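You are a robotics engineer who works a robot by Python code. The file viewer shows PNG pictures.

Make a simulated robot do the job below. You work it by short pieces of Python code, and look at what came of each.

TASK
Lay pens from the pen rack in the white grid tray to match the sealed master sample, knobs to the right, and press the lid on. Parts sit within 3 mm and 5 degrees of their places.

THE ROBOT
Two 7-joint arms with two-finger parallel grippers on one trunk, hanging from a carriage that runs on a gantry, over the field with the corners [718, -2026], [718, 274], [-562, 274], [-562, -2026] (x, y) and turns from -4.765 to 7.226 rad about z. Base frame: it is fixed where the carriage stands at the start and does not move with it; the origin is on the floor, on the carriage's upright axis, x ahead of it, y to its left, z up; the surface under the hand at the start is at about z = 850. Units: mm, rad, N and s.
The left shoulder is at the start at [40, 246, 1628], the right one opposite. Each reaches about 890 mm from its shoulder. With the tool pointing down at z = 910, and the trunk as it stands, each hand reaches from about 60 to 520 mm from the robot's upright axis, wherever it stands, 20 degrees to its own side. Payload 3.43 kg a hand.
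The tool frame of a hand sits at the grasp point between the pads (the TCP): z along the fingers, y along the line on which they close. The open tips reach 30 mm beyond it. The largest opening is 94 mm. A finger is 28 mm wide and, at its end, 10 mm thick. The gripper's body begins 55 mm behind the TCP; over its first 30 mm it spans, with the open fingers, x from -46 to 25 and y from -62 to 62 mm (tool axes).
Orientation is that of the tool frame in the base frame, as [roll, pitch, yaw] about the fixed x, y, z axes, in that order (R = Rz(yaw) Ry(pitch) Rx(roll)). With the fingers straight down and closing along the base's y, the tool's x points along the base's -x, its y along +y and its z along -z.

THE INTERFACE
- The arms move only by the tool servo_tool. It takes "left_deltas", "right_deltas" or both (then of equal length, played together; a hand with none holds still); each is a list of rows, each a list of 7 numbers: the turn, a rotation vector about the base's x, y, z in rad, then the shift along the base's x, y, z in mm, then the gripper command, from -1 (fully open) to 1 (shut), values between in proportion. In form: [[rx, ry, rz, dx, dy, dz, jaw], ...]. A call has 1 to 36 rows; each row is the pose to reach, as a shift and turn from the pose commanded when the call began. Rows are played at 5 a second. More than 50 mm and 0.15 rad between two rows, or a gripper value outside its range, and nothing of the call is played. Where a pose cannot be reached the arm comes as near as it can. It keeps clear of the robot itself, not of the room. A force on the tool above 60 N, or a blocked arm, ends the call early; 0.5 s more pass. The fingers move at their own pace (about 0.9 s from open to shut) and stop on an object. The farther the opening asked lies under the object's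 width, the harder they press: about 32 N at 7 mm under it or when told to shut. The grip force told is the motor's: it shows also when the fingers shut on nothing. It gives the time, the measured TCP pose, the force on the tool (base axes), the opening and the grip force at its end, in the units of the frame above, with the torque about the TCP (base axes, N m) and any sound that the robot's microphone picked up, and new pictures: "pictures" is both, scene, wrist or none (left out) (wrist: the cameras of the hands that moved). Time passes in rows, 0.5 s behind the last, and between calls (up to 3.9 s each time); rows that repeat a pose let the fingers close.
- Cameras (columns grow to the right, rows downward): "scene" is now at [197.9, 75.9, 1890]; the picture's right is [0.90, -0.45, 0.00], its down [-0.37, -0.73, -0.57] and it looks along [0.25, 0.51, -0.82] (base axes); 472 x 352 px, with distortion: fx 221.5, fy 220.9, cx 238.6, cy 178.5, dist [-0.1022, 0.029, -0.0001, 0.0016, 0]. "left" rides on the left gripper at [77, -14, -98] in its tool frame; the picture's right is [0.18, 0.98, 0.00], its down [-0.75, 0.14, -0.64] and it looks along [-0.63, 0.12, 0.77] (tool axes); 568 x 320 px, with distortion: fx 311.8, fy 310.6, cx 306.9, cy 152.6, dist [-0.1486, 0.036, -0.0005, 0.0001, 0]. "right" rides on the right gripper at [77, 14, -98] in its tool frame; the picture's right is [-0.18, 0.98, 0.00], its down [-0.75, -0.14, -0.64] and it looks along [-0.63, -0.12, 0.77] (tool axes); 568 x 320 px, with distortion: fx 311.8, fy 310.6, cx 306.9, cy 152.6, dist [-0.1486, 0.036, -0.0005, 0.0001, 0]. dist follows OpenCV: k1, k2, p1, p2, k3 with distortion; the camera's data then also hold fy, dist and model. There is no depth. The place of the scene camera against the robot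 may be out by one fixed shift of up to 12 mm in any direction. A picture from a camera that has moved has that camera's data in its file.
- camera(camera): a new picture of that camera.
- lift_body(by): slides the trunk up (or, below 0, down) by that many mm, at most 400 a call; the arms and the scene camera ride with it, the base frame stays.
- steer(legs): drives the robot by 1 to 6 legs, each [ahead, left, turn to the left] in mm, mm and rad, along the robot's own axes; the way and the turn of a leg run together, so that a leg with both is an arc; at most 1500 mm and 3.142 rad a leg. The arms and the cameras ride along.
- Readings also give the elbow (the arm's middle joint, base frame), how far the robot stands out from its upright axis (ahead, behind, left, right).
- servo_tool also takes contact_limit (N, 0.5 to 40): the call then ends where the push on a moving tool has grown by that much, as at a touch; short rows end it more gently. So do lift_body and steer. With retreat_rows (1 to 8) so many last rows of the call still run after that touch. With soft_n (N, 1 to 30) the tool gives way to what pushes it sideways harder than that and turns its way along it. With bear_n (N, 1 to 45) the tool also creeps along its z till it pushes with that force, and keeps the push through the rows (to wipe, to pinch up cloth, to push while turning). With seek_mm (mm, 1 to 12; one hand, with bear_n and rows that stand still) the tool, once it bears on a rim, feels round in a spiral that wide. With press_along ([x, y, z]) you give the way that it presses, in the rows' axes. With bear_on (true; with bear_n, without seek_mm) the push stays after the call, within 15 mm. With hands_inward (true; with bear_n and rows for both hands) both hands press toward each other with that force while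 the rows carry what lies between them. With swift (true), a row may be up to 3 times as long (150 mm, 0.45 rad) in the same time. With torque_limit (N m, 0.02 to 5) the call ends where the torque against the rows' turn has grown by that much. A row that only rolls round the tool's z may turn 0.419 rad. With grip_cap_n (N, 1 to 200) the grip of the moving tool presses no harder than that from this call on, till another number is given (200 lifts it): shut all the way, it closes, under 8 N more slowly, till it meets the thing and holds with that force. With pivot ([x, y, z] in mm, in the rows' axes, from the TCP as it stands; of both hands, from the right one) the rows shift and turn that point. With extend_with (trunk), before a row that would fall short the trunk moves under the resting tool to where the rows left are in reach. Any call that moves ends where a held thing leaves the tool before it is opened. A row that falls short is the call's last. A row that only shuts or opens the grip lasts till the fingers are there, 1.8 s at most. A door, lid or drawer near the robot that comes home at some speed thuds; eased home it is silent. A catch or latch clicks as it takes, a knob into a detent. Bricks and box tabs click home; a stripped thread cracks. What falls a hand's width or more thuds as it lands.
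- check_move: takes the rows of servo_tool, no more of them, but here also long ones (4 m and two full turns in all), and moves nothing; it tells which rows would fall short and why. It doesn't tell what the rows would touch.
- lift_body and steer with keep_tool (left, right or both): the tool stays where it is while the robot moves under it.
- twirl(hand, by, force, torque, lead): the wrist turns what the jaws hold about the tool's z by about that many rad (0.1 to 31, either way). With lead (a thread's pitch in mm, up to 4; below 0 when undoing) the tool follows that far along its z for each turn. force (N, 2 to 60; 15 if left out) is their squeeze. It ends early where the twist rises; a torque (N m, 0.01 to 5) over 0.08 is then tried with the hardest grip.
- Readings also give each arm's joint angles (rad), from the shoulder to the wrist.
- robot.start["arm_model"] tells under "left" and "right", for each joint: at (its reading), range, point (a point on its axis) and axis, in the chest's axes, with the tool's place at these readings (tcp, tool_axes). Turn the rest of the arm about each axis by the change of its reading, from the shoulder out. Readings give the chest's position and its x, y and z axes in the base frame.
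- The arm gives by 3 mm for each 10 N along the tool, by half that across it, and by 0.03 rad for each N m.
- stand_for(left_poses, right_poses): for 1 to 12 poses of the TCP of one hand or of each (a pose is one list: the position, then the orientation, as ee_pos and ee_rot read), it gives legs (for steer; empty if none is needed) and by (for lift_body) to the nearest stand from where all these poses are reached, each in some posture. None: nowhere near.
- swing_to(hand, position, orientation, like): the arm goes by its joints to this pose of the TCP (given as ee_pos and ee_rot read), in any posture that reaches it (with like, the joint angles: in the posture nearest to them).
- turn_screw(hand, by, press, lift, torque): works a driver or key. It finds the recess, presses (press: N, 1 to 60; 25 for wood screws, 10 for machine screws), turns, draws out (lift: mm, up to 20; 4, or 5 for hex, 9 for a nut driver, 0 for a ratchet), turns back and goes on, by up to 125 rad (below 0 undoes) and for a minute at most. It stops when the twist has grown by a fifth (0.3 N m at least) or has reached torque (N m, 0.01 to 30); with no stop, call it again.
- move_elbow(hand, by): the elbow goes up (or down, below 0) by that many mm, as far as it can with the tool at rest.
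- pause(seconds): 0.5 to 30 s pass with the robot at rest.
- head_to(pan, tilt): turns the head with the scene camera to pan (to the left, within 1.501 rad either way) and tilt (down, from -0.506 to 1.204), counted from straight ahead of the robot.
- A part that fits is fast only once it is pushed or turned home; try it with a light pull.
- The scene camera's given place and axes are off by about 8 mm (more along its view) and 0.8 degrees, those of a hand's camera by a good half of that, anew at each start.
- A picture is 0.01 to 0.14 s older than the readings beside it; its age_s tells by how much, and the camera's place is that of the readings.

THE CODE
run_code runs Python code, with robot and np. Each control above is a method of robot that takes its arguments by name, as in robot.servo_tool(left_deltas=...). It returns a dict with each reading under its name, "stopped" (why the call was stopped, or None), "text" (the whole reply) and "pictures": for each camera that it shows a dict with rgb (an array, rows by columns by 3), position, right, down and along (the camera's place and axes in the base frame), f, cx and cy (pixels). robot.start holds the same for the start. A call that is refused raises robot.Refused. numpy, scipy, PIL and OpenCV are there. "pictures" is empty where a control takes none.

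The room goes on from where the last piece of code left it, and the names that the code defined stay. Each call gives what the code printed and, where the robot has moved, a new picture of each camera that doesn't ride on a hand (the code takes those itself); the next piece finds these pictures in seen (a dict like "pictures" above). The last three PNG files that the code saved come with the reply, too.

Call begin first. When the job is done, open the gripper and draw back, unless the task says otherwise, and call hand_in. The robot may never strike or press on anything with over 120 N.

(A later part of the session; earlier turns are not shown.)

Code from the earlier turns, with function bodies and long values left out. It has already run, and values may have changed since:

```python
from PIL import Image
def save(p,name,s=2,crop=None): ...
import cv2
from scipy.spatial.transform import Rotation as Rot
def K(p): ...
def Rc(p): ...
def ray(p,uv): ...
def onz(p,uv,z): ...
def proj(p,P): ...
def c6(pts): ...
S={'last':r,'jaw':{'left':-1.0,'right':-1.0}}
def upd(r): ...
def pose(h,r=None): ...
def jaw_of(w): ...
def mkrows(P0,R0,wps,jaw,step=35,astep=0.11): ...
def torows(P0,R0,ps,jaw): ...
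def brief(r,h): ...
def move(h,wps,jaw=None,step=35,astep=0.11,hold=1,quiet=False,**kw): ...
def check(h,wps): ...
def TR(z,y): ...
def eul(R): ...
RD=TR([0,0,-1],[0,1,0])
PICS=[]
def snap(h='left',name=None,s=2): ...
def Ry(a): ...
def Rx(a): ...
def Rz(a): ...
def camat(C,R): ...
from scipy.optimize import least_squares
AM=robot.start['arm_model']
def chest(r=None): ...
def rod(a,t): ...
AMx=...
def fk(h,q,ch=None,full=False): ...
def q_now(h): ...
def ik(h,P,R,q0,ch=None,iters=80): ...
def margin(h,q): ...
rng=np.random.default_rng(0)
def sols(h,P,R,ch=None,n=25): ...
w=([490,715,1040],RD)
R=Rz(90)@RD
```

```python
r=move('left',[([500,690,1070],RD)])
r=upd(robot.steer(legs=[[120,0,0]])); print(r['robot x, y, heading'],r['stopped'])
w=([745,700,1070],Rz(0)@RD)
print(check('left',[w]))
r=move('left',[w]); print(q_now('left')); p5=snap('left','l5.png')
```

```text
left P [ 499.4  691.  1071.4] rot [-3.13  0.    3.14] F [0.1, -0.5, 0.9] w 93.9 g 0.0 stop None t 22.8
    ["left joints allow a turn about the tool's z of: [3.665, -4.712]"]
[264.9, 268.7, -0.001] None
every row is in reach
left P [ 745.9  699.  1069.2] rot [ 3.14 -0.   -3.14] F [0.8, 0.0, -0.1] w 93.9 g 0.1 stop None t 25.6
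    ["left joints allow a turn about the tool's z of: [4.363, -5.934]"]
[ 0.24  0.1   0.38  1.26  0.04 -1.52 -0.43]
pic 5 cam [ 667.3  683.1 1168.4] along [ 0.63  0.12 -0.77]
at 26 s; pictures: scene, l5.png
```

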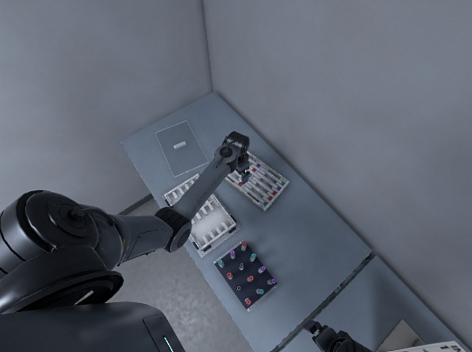

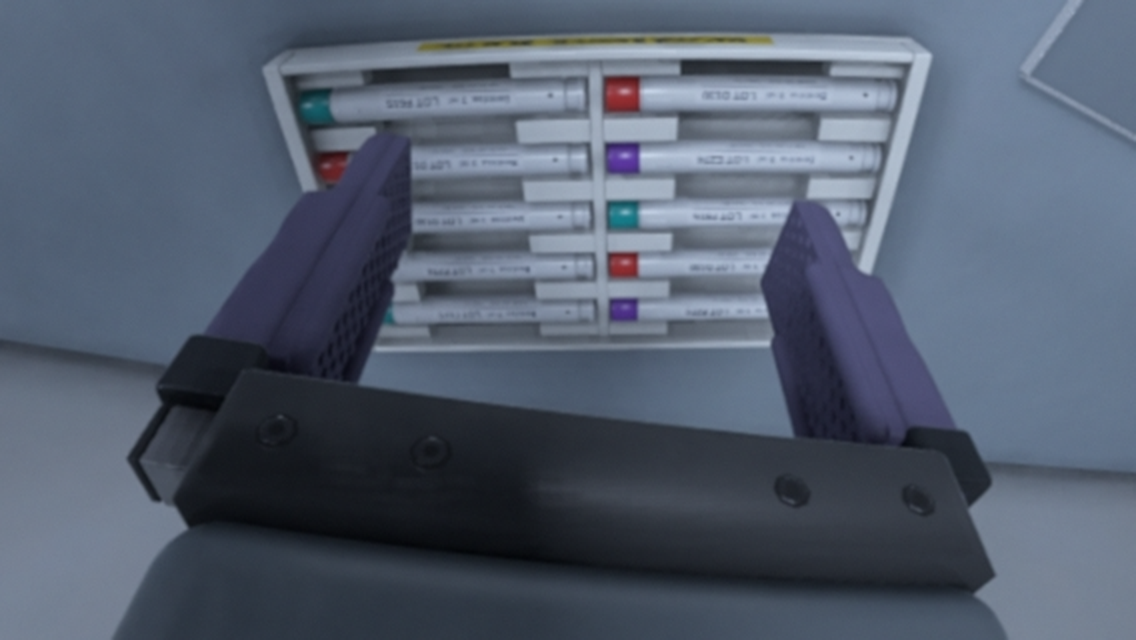

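```python
Ra=Rz(0)@RD
r=move('left',[([805,625,1010],Ra)]); print(q_now('left')); p6=snap('left')
save(p6['rgb'][::-1,::-1],'l6.png',2.5)
r=move('left',[([785,775,1010],Ra)]); print(q_now('left')); p7=snap('left')
save(p7['rgb'][::-1,::-1],'l7.png',2.5)
```

```text
left P [ 803.3  626.3 1012.5] rot [ 3.14  0.   -3.14] F [-0.3, -0.1, 0.4] w 93.9 g 0.0 stop None t 26.9
    ["left joints allow a turn about the tool's z of: [5.411, -5.585]"]
[ 0.43  0.07  0.23  0.85  0.09 -1.28 -0.33]
pic 6 cam [ 726.   611.7 1109.1] along [ 0.63  0.12 -0.77]
left P [ 784.6  773.2 1008.6] rot [-3.13 -0.    3.14] F [-0.5, -1.1, 0.7] w 93.9 g 0.1 stop None t 28.6
    ["left joints allow a turn about the tool's z of: [2.967, -4.014]"]
[ 0.6   0.31  0.4   0.47 -0.06 -1.14 -0.45]
pic 7 cam [ 709.2  760.  1107. ] along [ 0.63  0.11 -0.77]
at 29 s; pictures: scene, l6.png, l7.png
```

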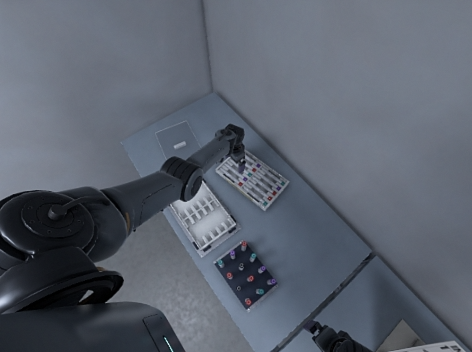

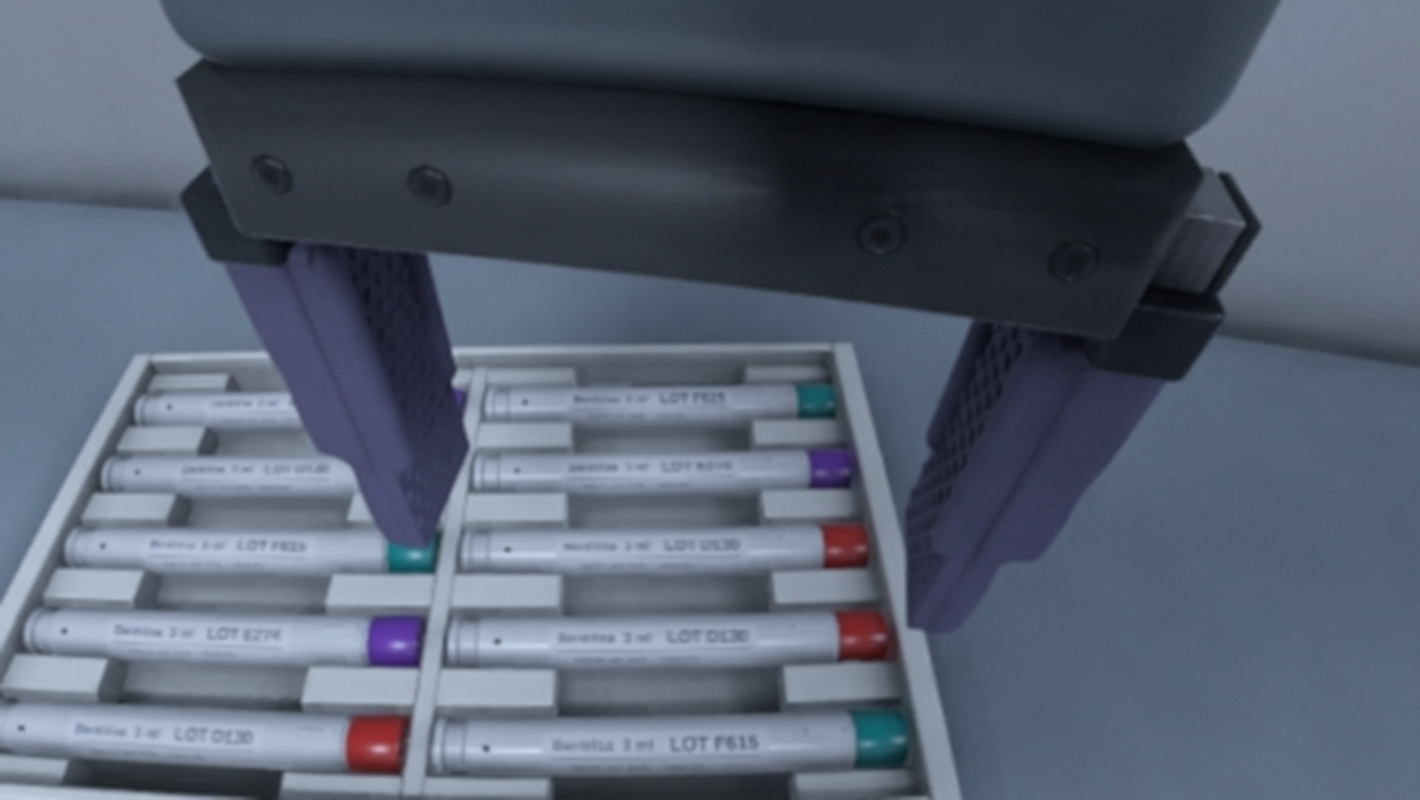

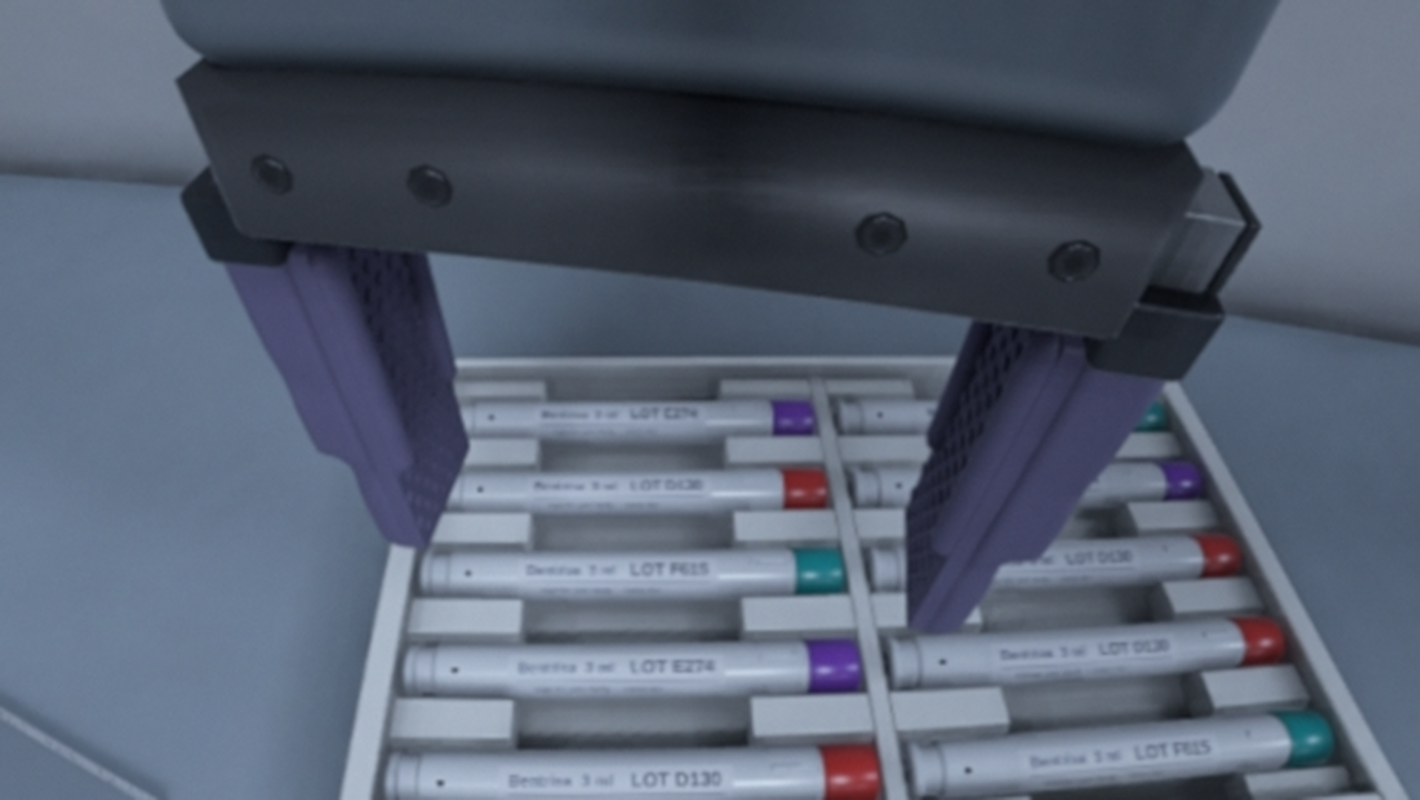

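```python
r=move('left',[([720,700,1090],RD),([590,620,1110],RD)])
r=upd(robot.steer(legs=[[-170,0,0]])); print(r['robot x, y, heading'],r['stopped'])
w=([450,365,1110],RD)
print(check('left',[w]))
r=move('left',[w]); print(q_now('left')); p8=snap('left','l8.png')
```

```text
left P [ 589.3  622.  1108.5] rot [-3.14  0.01 -3.14] F [-0.1, -1.1, -0.2] w 93.9 g 0.1 stop None t 30.8
    ["left joints allow a turn about the tool's z of: [2.094, -4.189]"]
[99.5, 267.1, 0.003] None
every row is in reach
left P [ 450.4  366.6 1110.2] rot [ 3.13  0.   -3.14] F [0.3, 0.6, -0.1] w 93.9 g 0.1 stop None t 34.6
    ["left joints allow a turn about the tool's z of: [2.967, -3.491]"]
[-0.12  0.07 -0.46  1.84  0.06 -1.7   0.41]
pic 8 cam [ 374.2  350.4 1208.3] along [ 0.63  0.12 -0.77]
at 35 s; pictures: scene, l8.png
```

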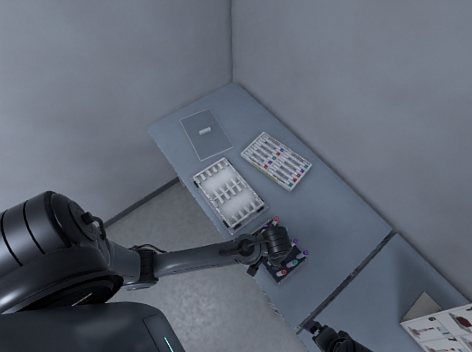

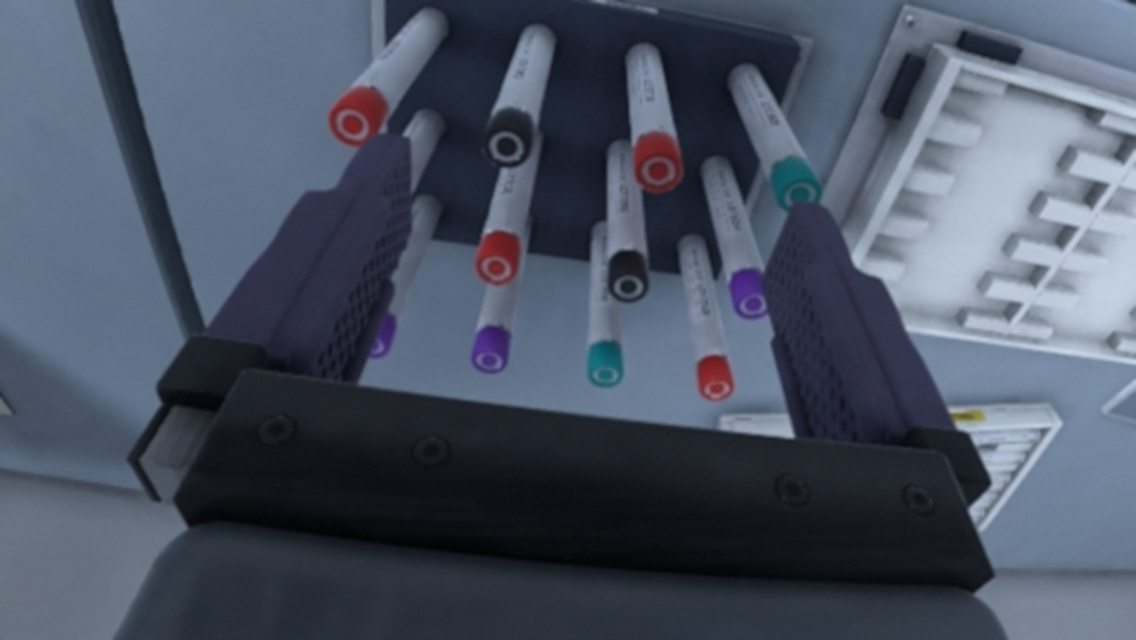

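```python
for i,(P,R) in enumerate([([520,370,1110],RD),([500,330,1110],Rz(50)@RD),([530,290,1110],Rz(95)@RD)]):
    print(check('left',[(P,R)]))
    r=move('left',[(P,R)],hold=3); print(q_now('left')); snap('left',f'l{9+i}.png')
```

```text
every row is in reach
left P [ 518.6  369.  1112.8] rot [-3.14  0.    3.14] F [-0.4, -0.6, 0.4] w 93.9 g 0.1 stop None t 35.6
    ["left joints allow a turn about the tool's z of: [2.967, -3.665]"]
[ 0.03 -0.02 -0.36  1.66  0.04 -1.69  0.33]
pic 9 cam [ 441.2  353.8 1210.5] along [ 0.63  0.11 -0.77]
every row is in reach
left P [ 502.1  329.9 1107.5] rot [-3.14 -0.   -2.27] F [-0.1, -0.5, 0.0] w 93.9 g 0.0 stop None t 37.9
    ["left joints allow a turn about the tool's z of: [3.84, -2.618]"]
[ 0.07  0.01 -0.59  1.62  0.46 -1.68  1.  ]
pic 10 cam [ 463.1  261.1 1205.3] along [ 0.32  0.56 -0.77]
every row is in reach
left P [ 527.6  291.7 1110.1] rot [-3.14 -0.   -1.49] F [0.1, -0.5, -0.1] w 93.9 g 0.0 stop None t 40.2
    ["left joints allow a turn about the tool's z of: [6.283, -1.222]"]
[ 0.21 -0.09 -0.69  1.42  0.81 -1.67  1.54]
pic 11 cam [ 548.6  216.7 1207. ] along [-0.17  0.62 -0.77]
at 40 s; pictures: scene, l9.png, l10.png, l11.png
```

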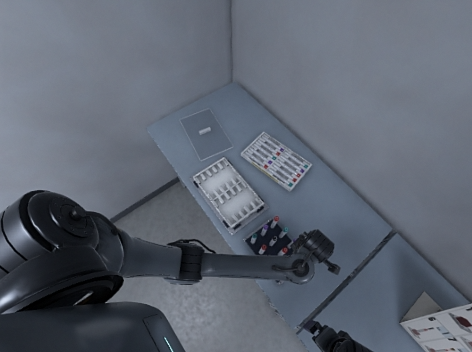

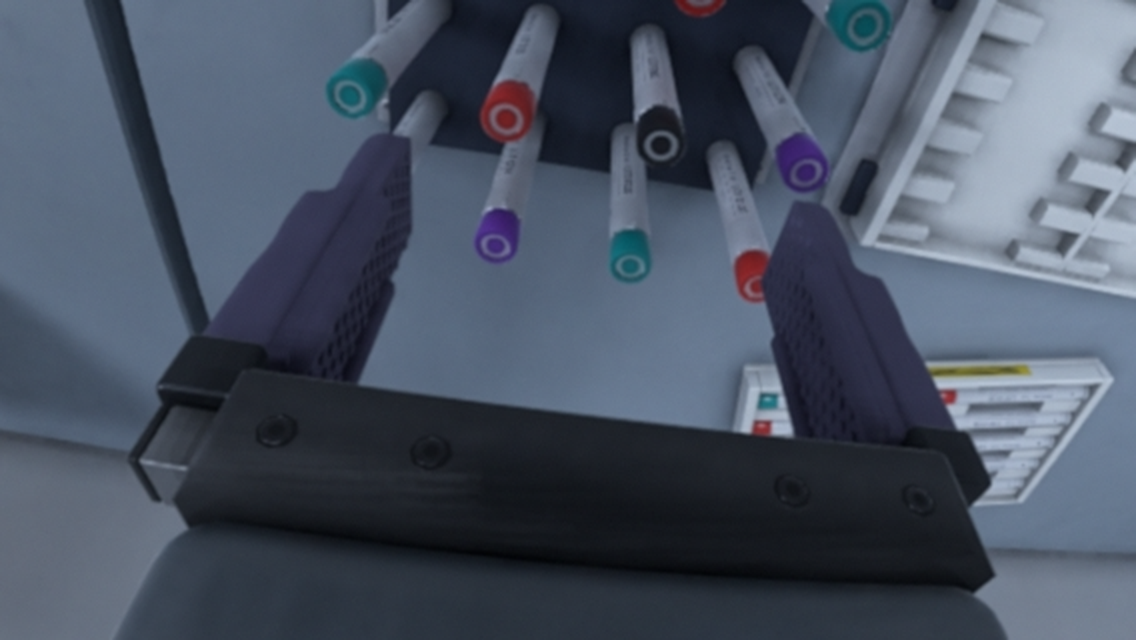

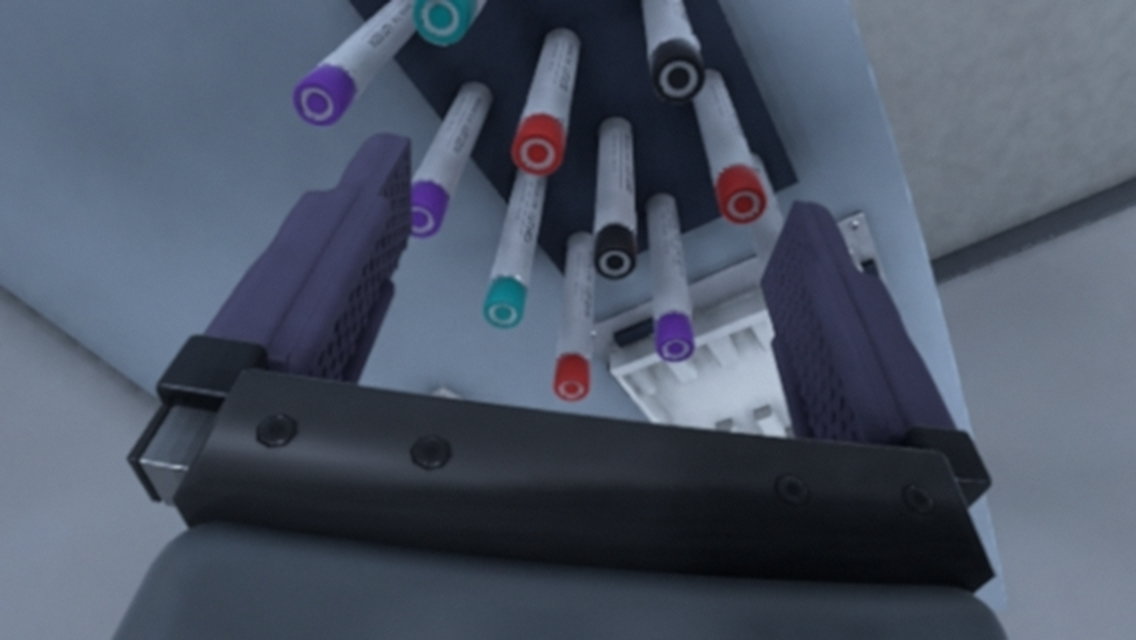

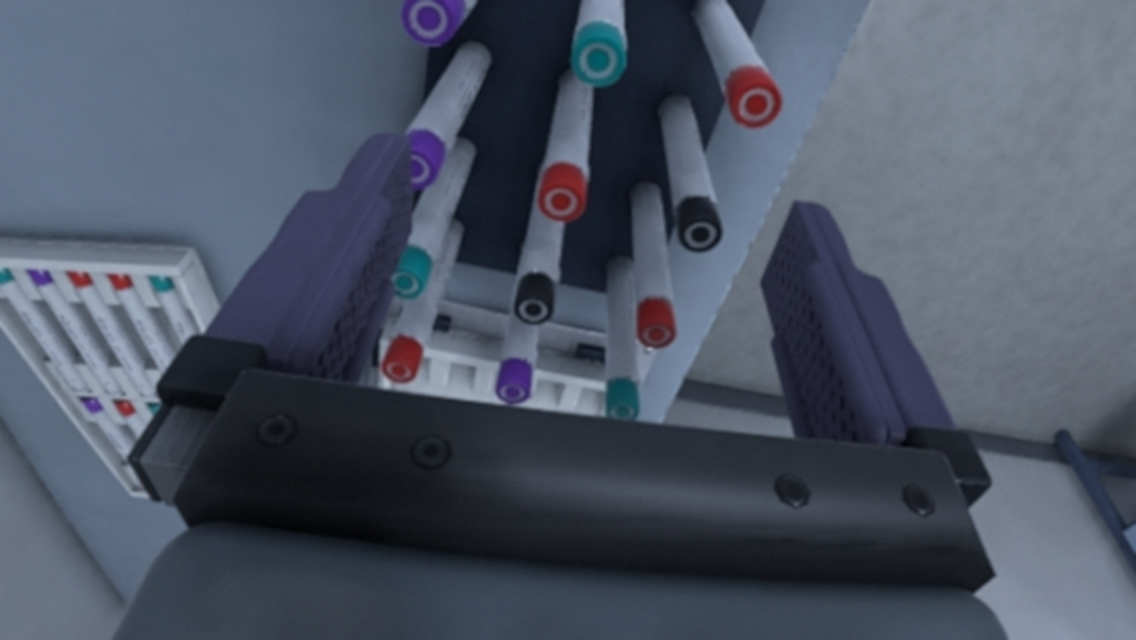

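```python
from scipy.ndimage import map_coordinates, gaussian_filter
from scipy.optimize import minimize
obs2={8:{(0,0):(351,124),(0,1):(507,147),(0,2):(658,170),(0,3):(797,194),(1,1):(497,267),(1,2):(628,286),(1,3):(751,303),(2,1):(489,358),(2,2):(605,373),(2,3):(715,387)},
9:{(0,3):(865,25),(1,0):(351,95),(1,1):(506,119),(1,2):(661,146),(1,3):(806,173),(2,1):(495,245),(2,2):(630,265)},
10:{(1,0):(440,18),(2,0):(315,103),(0,1):(679,77),(1,1):(537,153),(2,1):(422,219),(0,2):(743,205),(1,2):(615,262),(2,2):(503,312),(1,3):(675,348),(2,3):(571,388)},
11:{(2,0):(428,18),(1,0):(598,61),(0,0):(756,104),(1,1):(561,201),(0,1):(701,233),(2,2):(405,281),(1,2):(534,309),(0,2):(657,333),(2,3):(399,369),(1,3):(513,392),(0,3):(622,411)}}
def u2(p,s=2): return (np.array(p,float)+0.5)/s-0.5
def tri(lst):
    A=np.zeros((3,3));b=np.zeros(3)
    for p,uv in lst:
        d=ray(p,[uv])[0];M=np.eye(3)-np.outer(d,d);A+=M;b+=M@p['position']
    return np.linalg.solve(A,b)
keys=[(i,j) for i in range(3) for j in range(4)]
X0={k:tri([(PICS[n],u2(o[k])) for n,o in obs2.items() if k in o]) for k in keys}
for k in keys: print(k,X0[k])
th=np.linspace(0,2*np.pi,40,endpoint=False); circ=np.c_[np.cos(th),np.sin(th),0*th]
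def ringfit(p,uv,z,r=5.0):
    g=gaussian_filter(p['rgb'].astype(float).min(2),0.5)
    C=onz(p,[uv],z)[0]
    def sc(d):
        f=lambda rr: map_coordinates(g,proj(p,C+circ*rr)[:,::-1].T+d[:2][::-1,None],order=1,mode='nearest').mean()
        return -(f(d[2])-0.5*f(d[2]*0.55)-0.5*f(d[2]*1.4))
    o=minimize(sc,[0,0,r],method='Nelder-Mead',options=dict(initial_simplex=[[0,0,r],[.7,0,r],[0,.7,r],[0,0,r+.4]],xatol=.01))
    return np.array(uv)+o.x[:2],o.x[2],-o.fun
OBS=[]
for n,o in obs2.items():
    for k,uv in o.items():
        u,rr,s=ringfit(PICS[n],u2(uv),X0[k][2]); OBS.append((n,k,u))
        print(n,k,u-u2(uv),round(rr,2),round(s))
```

```text
(0, 0) [ 478.49  278.29 1004.25]
(0, 1) [ 479.28  333.3  1003.38]
(0, 2) [ 479.48  388.96 1002.43]
(0, 3) [ 479.11  443.8  1001.82]
(1, 0) [ 534.6   278.4  1007.97]
(1, 1) [ 534.46  332.73 1004.33]
(1, 2) [ 534.5   387.84 1003.92]
(1, 3) [ 534.71  443.13 1003.04]
(2, 0) [ 589.57  278.22 1009.03]
(2, 1) [ 588.52  332.04 1003.26]
(2, 2) [ 589.41  387.68 1003.16]
(2, 3) [ 589.9   443.44 1002.31]
8 (0, 0) [0.46 0.21] 4.86 49
8 (0, 1) [-0.38 -0.23] 4.93 54
8 (0, 2) [0.02 0.33] 4.94 37
8 (0, 3) [1.32 0.7 ] 4.89 24
8 (1, 1) [-0.47  0.38] 4.85 37
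8 (1, 2) [0.1  0.21] 4.88 40
8 (1, 3) [1.07 0.64] 4.78 29
8 (2, 1) [-0.07  1.22] 4.84 25
8 (2, 2) [0.03 0.85] 4.73 21
8 (2, 3) [0.77 0.76] 4.91 26
9 (0, 3) [0.   0.59] 5.0 43
9 (1, 0) [-0.62  0.32] 4.78 46
9 (1, 1) [ 0.02 -0.03] 4.88 48
9 (1, 2) [-0.11 -0.42] 4.96 53
9 (1, 3) [-0.17 -0.3 ] 4.96 34
9 (2, 1) [0.05 0.27] 4.88 37
9 (2, 2) [0.06 0.44] 4.85 34
10 (1, 0) [-0.13 -0.72] 4.85 55
10 (2, 0) [0.77 0.22] 4.84 45
10 (0, 1) [-0.51  0.75] 4.99 60
10 (1, 1) [-0.01  0.14] 4.93 52
10 (2, 1) [-1.66  0.02] 4.75 26
10 (0, 2) [ 0.21 -0.32] 4.94 37
10 (1, 2) [-0.31  0.2 ] 4.9 49
10 (2, 2) [-0.28  0.58] 4.88 32
10 (1, 3) [0.03 0.16] 4.83 27
10 (2, 3) [-0.16  0.22] 4.87 23
11 (2, 0) [-0.06  0.23] 4.84 52
11 (1, 0) [-0.15 -0.29] 4.87 56
11 (0, 0) [-0.1   0.28] 4.94 56
11 (1, 1) [-0.31  0.31] 4.88 45
11 (0, 1) [-0.54  0.69] 4.9 44
11 (2, 2) [-0.59  0.73] 4.81 25
11 (1, 2) [-0.59  0.26] 4.97 37
11 (0, 2) [-0.45  0.52] 4.78 16
11 (2, 3) [-0.29  0.42] 4.81 19
11 (1, 3) [-0.46 -0.13] 4.77 18
11 (0, 3) [-0.11  0.28] 4.84 12
at 40 s; pictures: none, as the robot has not moved
```

```python
CAL={'left':np.zeros(6),'right':np.zeros(6)}
def cal(p,c=None):
    c=CAL[p['hand']] if c is None else c
    q=dict(p); R=p['tool'][1]
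    q['position']=np.array(p['position'])+R@c[:3]
    dR=Rot.from_rotvec(R@np.radians(c[3:])).as_matrix()
    for k in('right','down','along'): q[k]=dR@p[k]
    return q
def res(x):
    c=x[:6];X=dict(zip(keys,x[6:].reshape(-1,3)))
    cp={n:cal(PICS[n],c) for n in obs2}
    r=[(proj(cp[n],X[k])[0]-u)/0.5 for n,k,u in OBS]
    return np.r_[np.concatenate(r),c[:3]/3,c[3:]/0.35]
o=least_squares(res,np.r_[np.zeros(6),np.concatenate([X0[k] for k in keys])],loss='soft_l1')
print(o.x[:6],np.std(o.fun[:-6])*.5, np.std(res(np.r_[np.zeros(6),np.concatenate([X0[k] for k in keys])]))*.5)
PEN=dict(zip(keys,o.x[6:].reshape(-1,3)))
for k in keys: print(k,PEN[k])
CAL['left']=o.x[:6]
from PIL import ImageDraw
def ortho(p,z,xr,yr,s=3,grid=None,enh=True):
    # picture: up = +x, left = +y
    xs=np.arange(xr[1],xr[0],-1/s);ys=np.arange(yr[1],yr[0],-1/s)
    X,Y=np.meshgrid(xs,ys,indexing='ij');P=np.c_[X.ravel(),Y.ravel(),np.full(X.size,z)]
    Pc=(P-p['position'])@Rc(p).T; xn=Pc[:,:2]/Pc[:,2:]; r2=(xn**2).sum(1); d=p['dist']
    f=1+d[0]*r2+d[1]*r2**2
    xd=xn[:,0]*f+2*d[2]*xn[:,0]*xn[:,1]+d[3]*(r2+2*xn[:,0]**2); yd=xn[:,1]*f+d[2]*(r2+2*xn[:,1]**2)+2*d[3]*xn[:,0]*xn[:,1]
    u=(xd*p['f']+p['cx']).reshape(X.shape).astype('float32');v=(yd*p['fy']+p['cy']).reshape(X.shape).astype('float32')
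    im=cv2.remap(np.ascontiguousarray(p['rgb']),u,v,cv2.INTER_CUBIC)
    im=Image.fromarray(im)
    if grid:
        D=ImageDraw.Draw(im)
        for x in np.arange(np.ceil(xr[0]/grid)*grid,xr[1],grid):
            D.text((2,(xr[1]-x)*s-11),str(int(x)),fill=(255,255,0))
            for y in np.arange(np.ceil(yr[0]/grid)*grid,yr[1],grid):
                a,b=(yr[1]-y)*s,(xr[1]-x)*s; D.line([a-3,b,a+3,b],fill=(255,0,0));D.line([a,b-3,a,b+3],fill=(255,0,0))
        for y in np.arange(np.ceil(yr[0]/grid)*grid,yr[1],grid): D.text(((yr[1]-y)*s+2,2),str(int(y)),fill=(255,255,0))
    return im
for n in(0,2,4): ortho(cal(PICS[n]),878,(410,670),(510,910),3,20).save(f'o{n}.png')
```

```text
[ 7.45  3.89 -0.44 -0.13 -0.26  0.13] 0.4080365203781568 1.9007952167158935
(0, 0) [473.99 277.18 996.63]
(0, 1) [474.15 334.52 996.33]
(0, 2) [474.15 392.27 996.01]
(0, 3) [474.44 450.48 995.74]
(1, 0) [531.82 276.71 996.6 ]
(1, 1) [531.98 334.53 995.96]
(1, 2) [532.06 392.34 995.86]
(1, 3) [532.22 450.19 995.5 ]
(2, 0) [589.2  276.53 997.26]
(2, 1) [590.37 334.36 994.57]
(2, 2) [589.82 392.25 995.4 ]
(2, 3) [589.83 449.9  995.17]
at 40 s; pictures: o0.png, o2.png, o4.png
```

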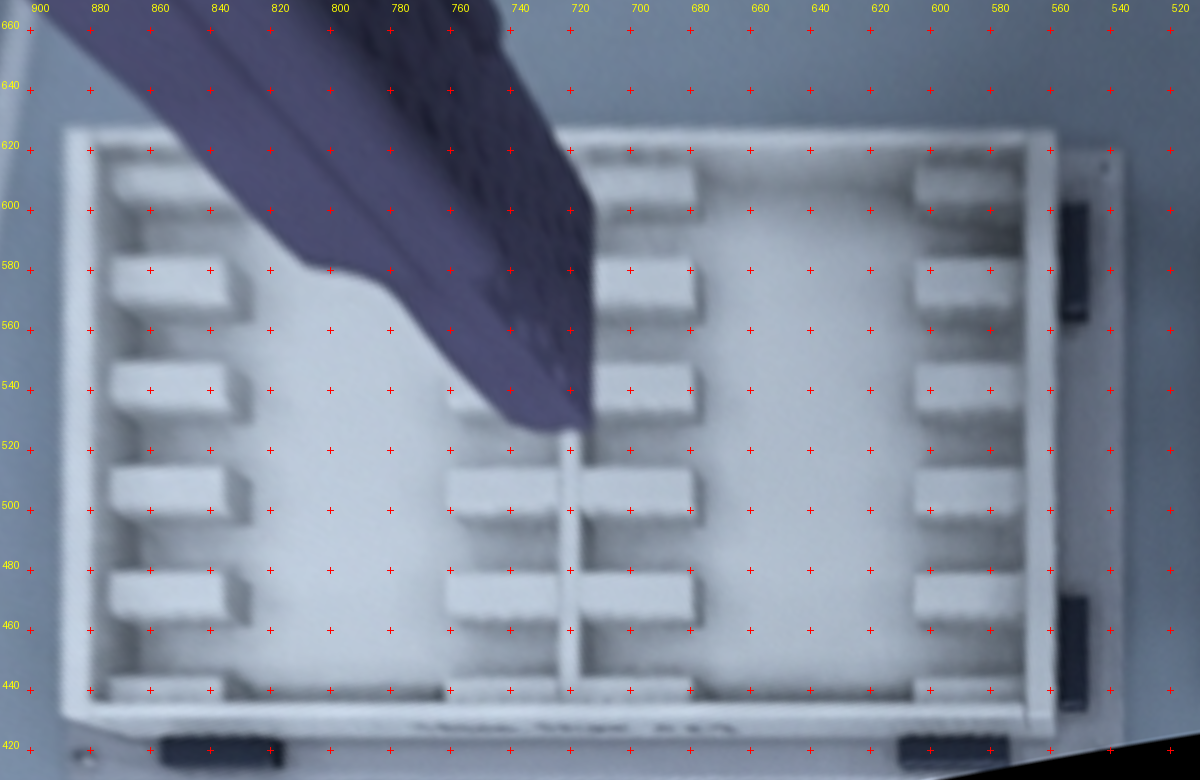

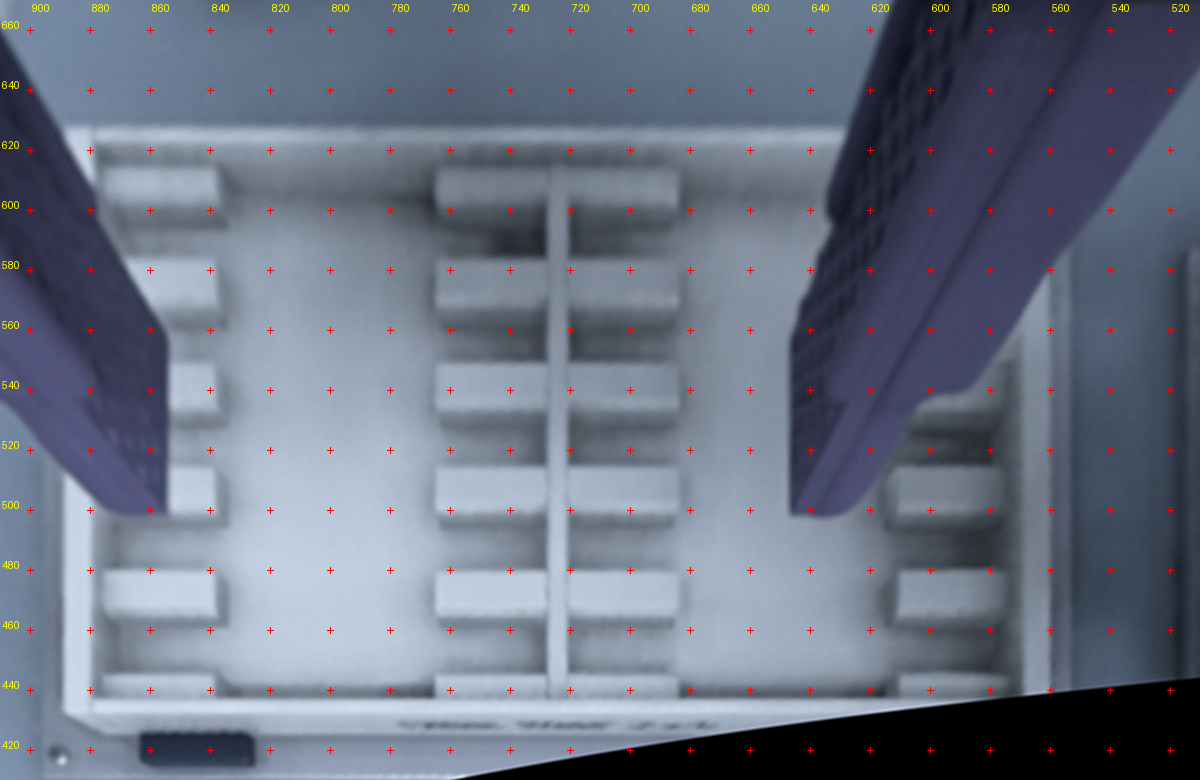

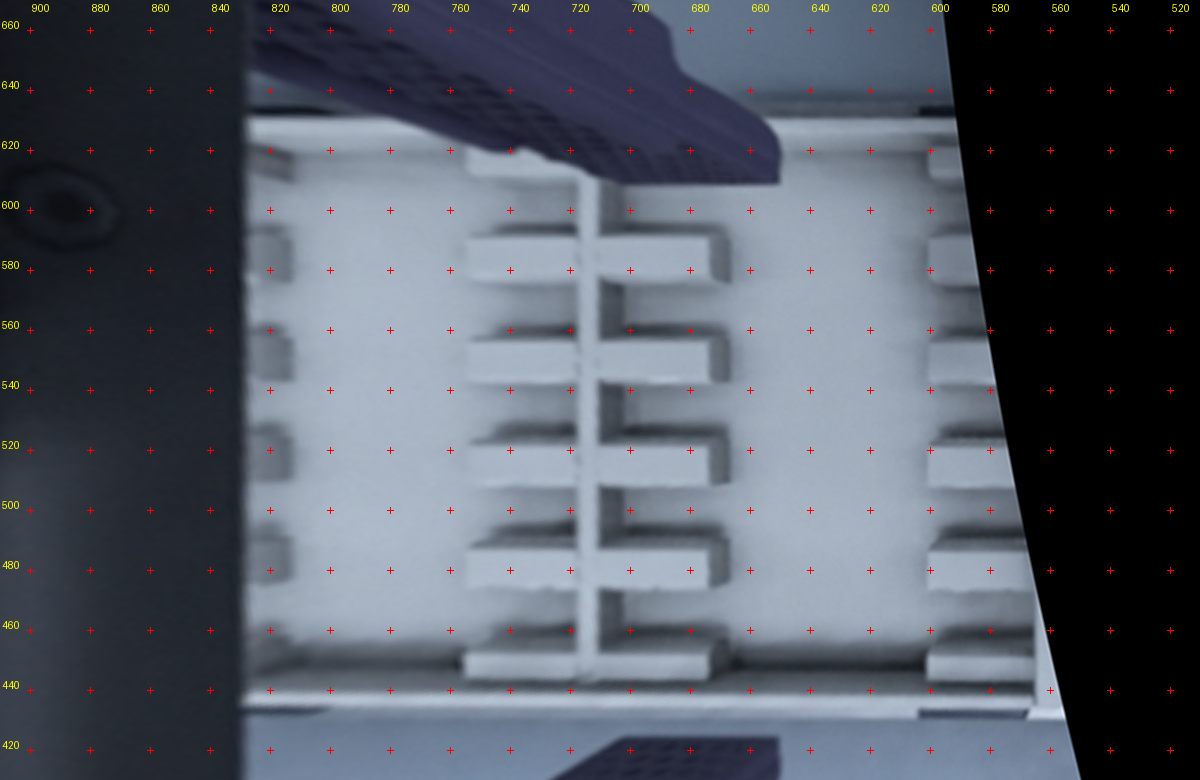

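```python
import time
poses=[([530,330,1070],Rz(90)@Ry(20)@RD),([540,230,1090],Rz(110)@Ry(-15)@RD),([470,330,1070],Rz(20)@Ry(-10)@Rx(15)@RD),([480,420,1075],Rz(-25)@Rx(-10)@RD),([520,470,1085],Rz(-75)@RD)]
print(check('left',poses))
```

```text
left hand would fall short: row 2, 3, 4 (row 2: the arm would meet the robot's body; short by 13.0 mm and 0.087 rad; another posture of the arm reaches the last pose; with extend_with the robot looks for a place from which the rows are in reach)
at 40 s; pictures: scene
```

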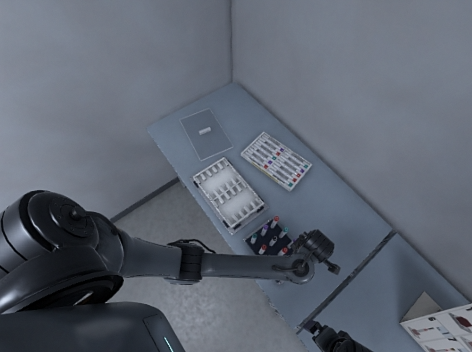

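```python
def safe(h,wps,**kw):
    t=check(h,wps)
    if 'every row' not in t: print('SKIP',t); return None
    return move(h,wps,**kw)
poses=[([530,330,1070],Rz(90)@Ry(20)@RD),([510,290,1080],Rz(70)@Ry(-20)@RD),([450,360,1075],Rz(10)@Ry(-25)@RD),([480,400,1075],Rz(-10)@Ry(-10)@Rx(-20)@RD),([490,460,1085],Rz(-50)@RD),([530,470,1085],Rz(-95)@RD)]
ims=[]
for w in poses:
    if safe('left',[w],hold=3,quiet=True): ims.append(snap('left')['rgb']); print(q_now('left'))
def sheet(ims,name,cols=2,s=1):
    h,w=ims[0].shape[:2]; rows=-(-len(ims)//cols); A=np.zeros((rows*h,cols*w,3),'uint8')
    for i,a in enumerate(ims): A[i//cols*h:(i//cols+1)*h,i%cols*w:(i%cols+1)*w]=a
    save(A,name,s)
sheet(ims,'sh.png')
```

```text
pic 12 cam [ 546.8  288.  1189. ] along [-0.12  0.33 -0.94]
[ 0.12 -0.2   0.1   1.35 -1.02 -1.41  2.51]
pic 13 cam [ 487.5  185.2 1145.6] along [ 0.18  0.84 -0.51]
[ 0.33  0.01 -0.79  1.3  -0.71 -1.7   2.67]
pic 14 cam [ 343.   327.  1129.9] along [ 0.86  0.27 -0.42]
[ 0.62  0.55 -1.52  1.79 -0.72 -1.25  2.37]
pic 15 cam [ 393.8  435.5 1160. ] along [ 0.72 -0.28 -0.64]
[ 0.78  0.78 -1.52  1.71 -0.72 -0.37  1.96]
pic 16 cam [ 430.1  510.7 1180.3] along [ 0.5  -0.41 -0.77]
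[ 1.03  0.66 -1.72  1.63 -1.09 -0.45  1.59]
pic 17 cam [ 521.9  546.1 1182.4] along [ 0.06 -0.64 -0.77]
[ 1.16  0.6  -1.86  1.51 -1.02 -0.3   0.79]
at 55 s; pictures: scene, sh.png
```

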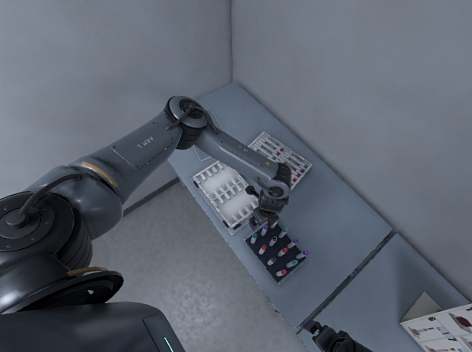

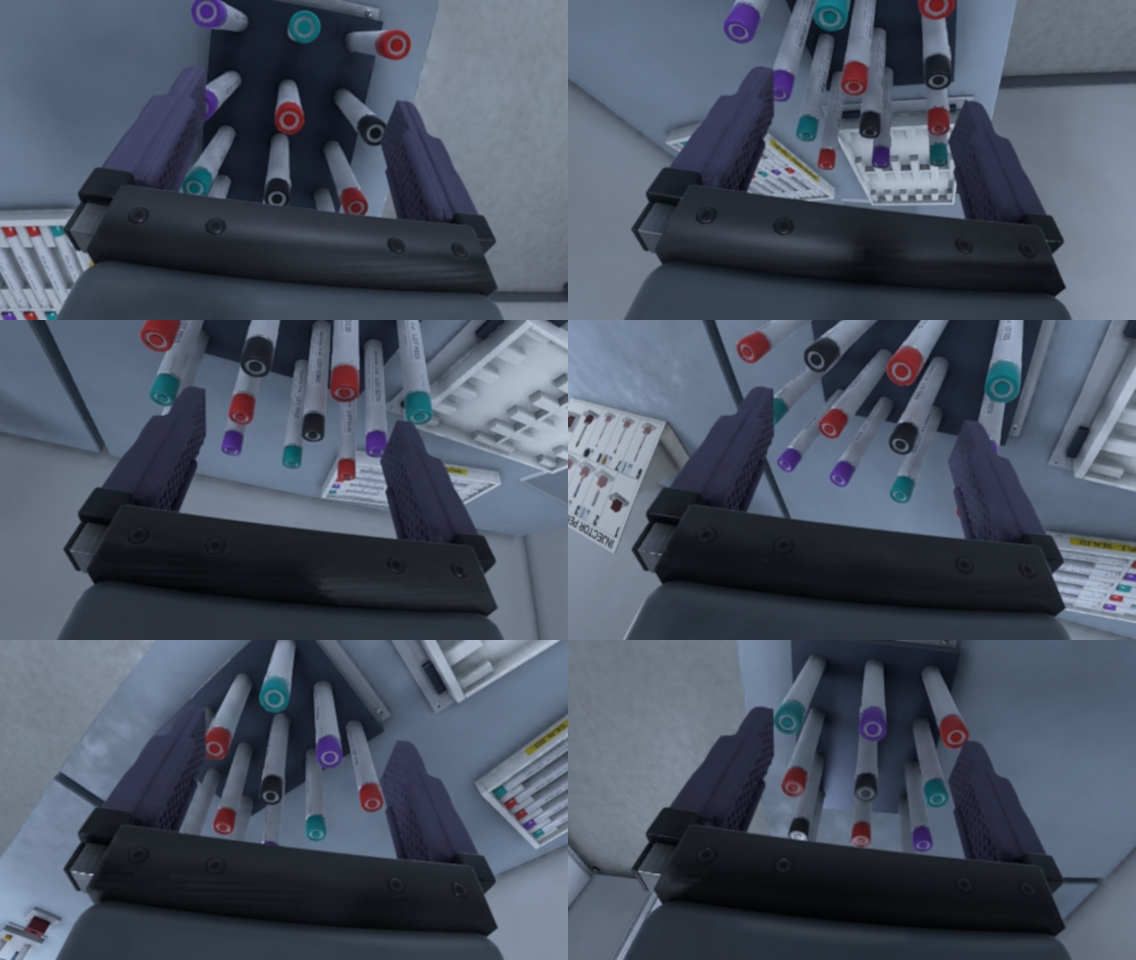

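```python
def ringsearch(p,X,rad=6,r=5.1):
    g=gaussian_filter(p['rgb'].astype(float).min(2),0.5)
    u0=proj(p,X)[0]
    if not(6<u0[0]<562 and 6<u0[1]<220): return None
    pts=[proj(p,X+circ*r*k) for k in(1,.5,1.45)]
    def sc(d):
        f=[map_coordinates(g,(q+d[:2])[:,::-1].T,order=1,mode='nearest') for q in pts]
        v=f[0]-0.5*f[1]-0.5*f[2]
        return -(v.mean()-0.3*v.std())
    gs=[(sc(np.array([a,b])),a,b) for a in np.arange(-rad,rad+.1,1) for b in np.arange(-rad,rad+.1,1)]
    _,a,b=min(gs)
    o=minimize(sc,[a,b],method='Nelder-Mead',options=dict(initial_simplex=[[a,b],[a+.5,b],[a,b+.5]],xatol=.01))
    return u0+o.x,o.x,-o.fun
def detect(ns,ks,rad=6,thr=13,verbose=False):
    out=[]
    for n in ns:
        cp=cal(PICS[n]); ds=[]
        for k in ks:
            z=ringsearch(cp,PEN[k],rad)
            if z and z[2]>thr: out.append((n,k,z[0])); ds.append(z[1])
        if ds: print(n,len(ds),np.mean(ds,0),np.std(ds,0))
    return out
OBS=detect(range(8,18),keys)
def BA(OBS,jit=True):
    ns=sorted({o[0] for o in OBS}); hs=sorted({PICS[n]['hand'] for n in ns})
    by={n:[(k,u) for m,k,u in OBS if m==n] for n in ns}
    def res(x):
        cs=dict(zip(hs,x[:6*len(hs)].reshape(-1,6)));a=6*len(hs)
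        X=dict(zip(keys,x[a:a+36].reshape(-1,3))); J=x[a+36:].reshape(-1,6)
        r=[]
        for n,j in zip(ns,J):
            cp=cal(PICS[n],cs[PICS[n]['hand']]+j)
            r.append(((proj(cp,[X[k] for k,u in by[n]])-[u for k,u in by[n]])/0.25).ravel())
        return np.r_[np.concatenate(r),(J/[.4,.4,.4,.08,.08,.08]).ravel(),np.concatenate([c/[4,4,4,.4,.4,.4] for c in cs.values()]),np.concatenate([(X[k]-PEN[k])/50 for k in keys])]
    o=least_squares(res,np.r_[np.concatenate([CAL[h] for h in hs]),np.concatenate([PEN[k] for k in keys]),np.zeros(6*len(ns))],loss='soft_l1')
    a=6*len(hs); cov=np.linalg.inv(o.jac.T@o.jac)
    print('cal',o.x[:a],'sd',np.sqrt(np.diag(cov))[:a],'rms',np.std(o.fun[:2*len(OBS)])*.25)
    print('jit',o.x[a+36:].reshape(-1,6))
    return dict(zip(hs,o.x[:a].reshape(-1,6))),dict(zip(keys,o.x[a:a+36].reshape(-1,3)))
c,X=BA(OBS)
CAL.update(c);PEN=X
for k in keys: print(k,PEN[k])
```

```text
8 10 [ 0.03 -0.1 ] [0.19 0.19]
9 8 [0.13 0.37] [0.19 0.2 ]
10 10 [-0.12 -0.86] [0.18 0.3 ]
11 11 [0.03 0.49] [0.24 0.49]
12 8 [-0.34 -6.53] [1.06 1.59]
13 6 [-0.06  1.14] [0.33 0.79]
14 7 [2.54 5.09] [1.69 1.22]
15 9 [-2.65  1.95] [1.43 1.05]
16 7 [ 4.05 -0.11] [0.38 0.36]
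17 9 [ 3.15 -1.83] [0.44 0.65]
cal [ 7.55  3.06 -8.66 -0.06 -0.8   0.16] sd [1.1  0.73 1.42 0.08 0.09 0.22] rms 0.09173368741044102
jit [[ 0.18  0.6  -0.29 -0.1   0.   -0.03]
 [ 0.02  0.64  0.28 -0.06  0.03 -0.04]
 [-0.15  0.08 -0.06 -0.01  0.01 -0.01]
 [ 1.7  -0.3   0.12  0.06  0.12 -0.03]
 [-0.42  0.45  0.47 -0.03  0.02 -0.01]
 [-0.35 -0.29  0.11  0.02 -0.16  0.05]
 [ 0.08 -0.99 -0.01  0.08 -0.    0.02]
 [ 0.45 -0.11 -0.05  0.02  0.04  0.06]
 [-0.4  -0.75 -0.1   0.03 -0.03 -0.  ]
 [ 0.06  0.38 -0.64 -0.03 -0.12  0.01]]
(0, 0) [ 475.86  276.84 1005.75]
(0, 1) [ 475.9   334.47 1005.84]
(0, 2) [ 475.88  392.12 1005.73]
(0, 3) [ 475.98  449.81 1005.7 ]
(1, 0) [ 533.46  276.81 1005.74]
(1, 1) [ 533.52  334.45 1005.83]
(1, 2) [ 533.55  392.07 1005.9 ]
(1, 3) [ 533.66  449.76 1005.78]
(2, 0) [ 591.1   276.75 1005.78]
(2, 1) [ 590.95  334.41 1006.05]
(2, 2) [ 591.24  392.01 1005.82]
(2, 3) [ 591.39  449.69 1005.82]
at 55 s; pictures: none, as the robot has not moved
```

```python
def toolcam(p):
    q=dict(cal(p));P,R=p['tool']
    q['position']=R.T@(q['position']-P)
    for k in('right','down','along'): q[k]=R.T@q[k]
    return q
tc=toolcam(PICS[9]); print(tc['position'],Rc(tc))
def onplane(p,uv,n,d):
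    r=ray(p,uv);o=np.array(p['position']);n=np.array(n,float)
    return o+r*((d-o@n)/(r@n))[:,None]
print(onplane(tc,u2([(411,139),(411,232),(394,284),(358,383)]),[0,1,0],-47))
print(onplane(tc,u2([(795,202),(762,278),(773,340),(795,437)]),[0,1,0],47))
for n,z in((1,872),(3,872),(4,872)): ortho(cal(PICS[n]),z,(410,670),(510,910),3,20).save(f'o{n}.png')
```

```text
[  84.75  -12.73 -106.43] [[ 0.18  0.98  0.  ]
 [-0.74  0.14 -0.65]
 [-0.64  0.12  0.76]]
[[ 16.69 -47.    21.53]
 [ -8.02 -47.    20.03]
 [-11.68 -47.     3.91]
 [-14.58 -47.   -24.4 ]]
[[ 12.6   47.    29.1 ]
 [-13.02  47.    29.67]
 [-16.1   47.     7.76]
 [-17.55  47.   -22.14]]
at 55 s; pictures: o1.png, o3.png, o4.png
```

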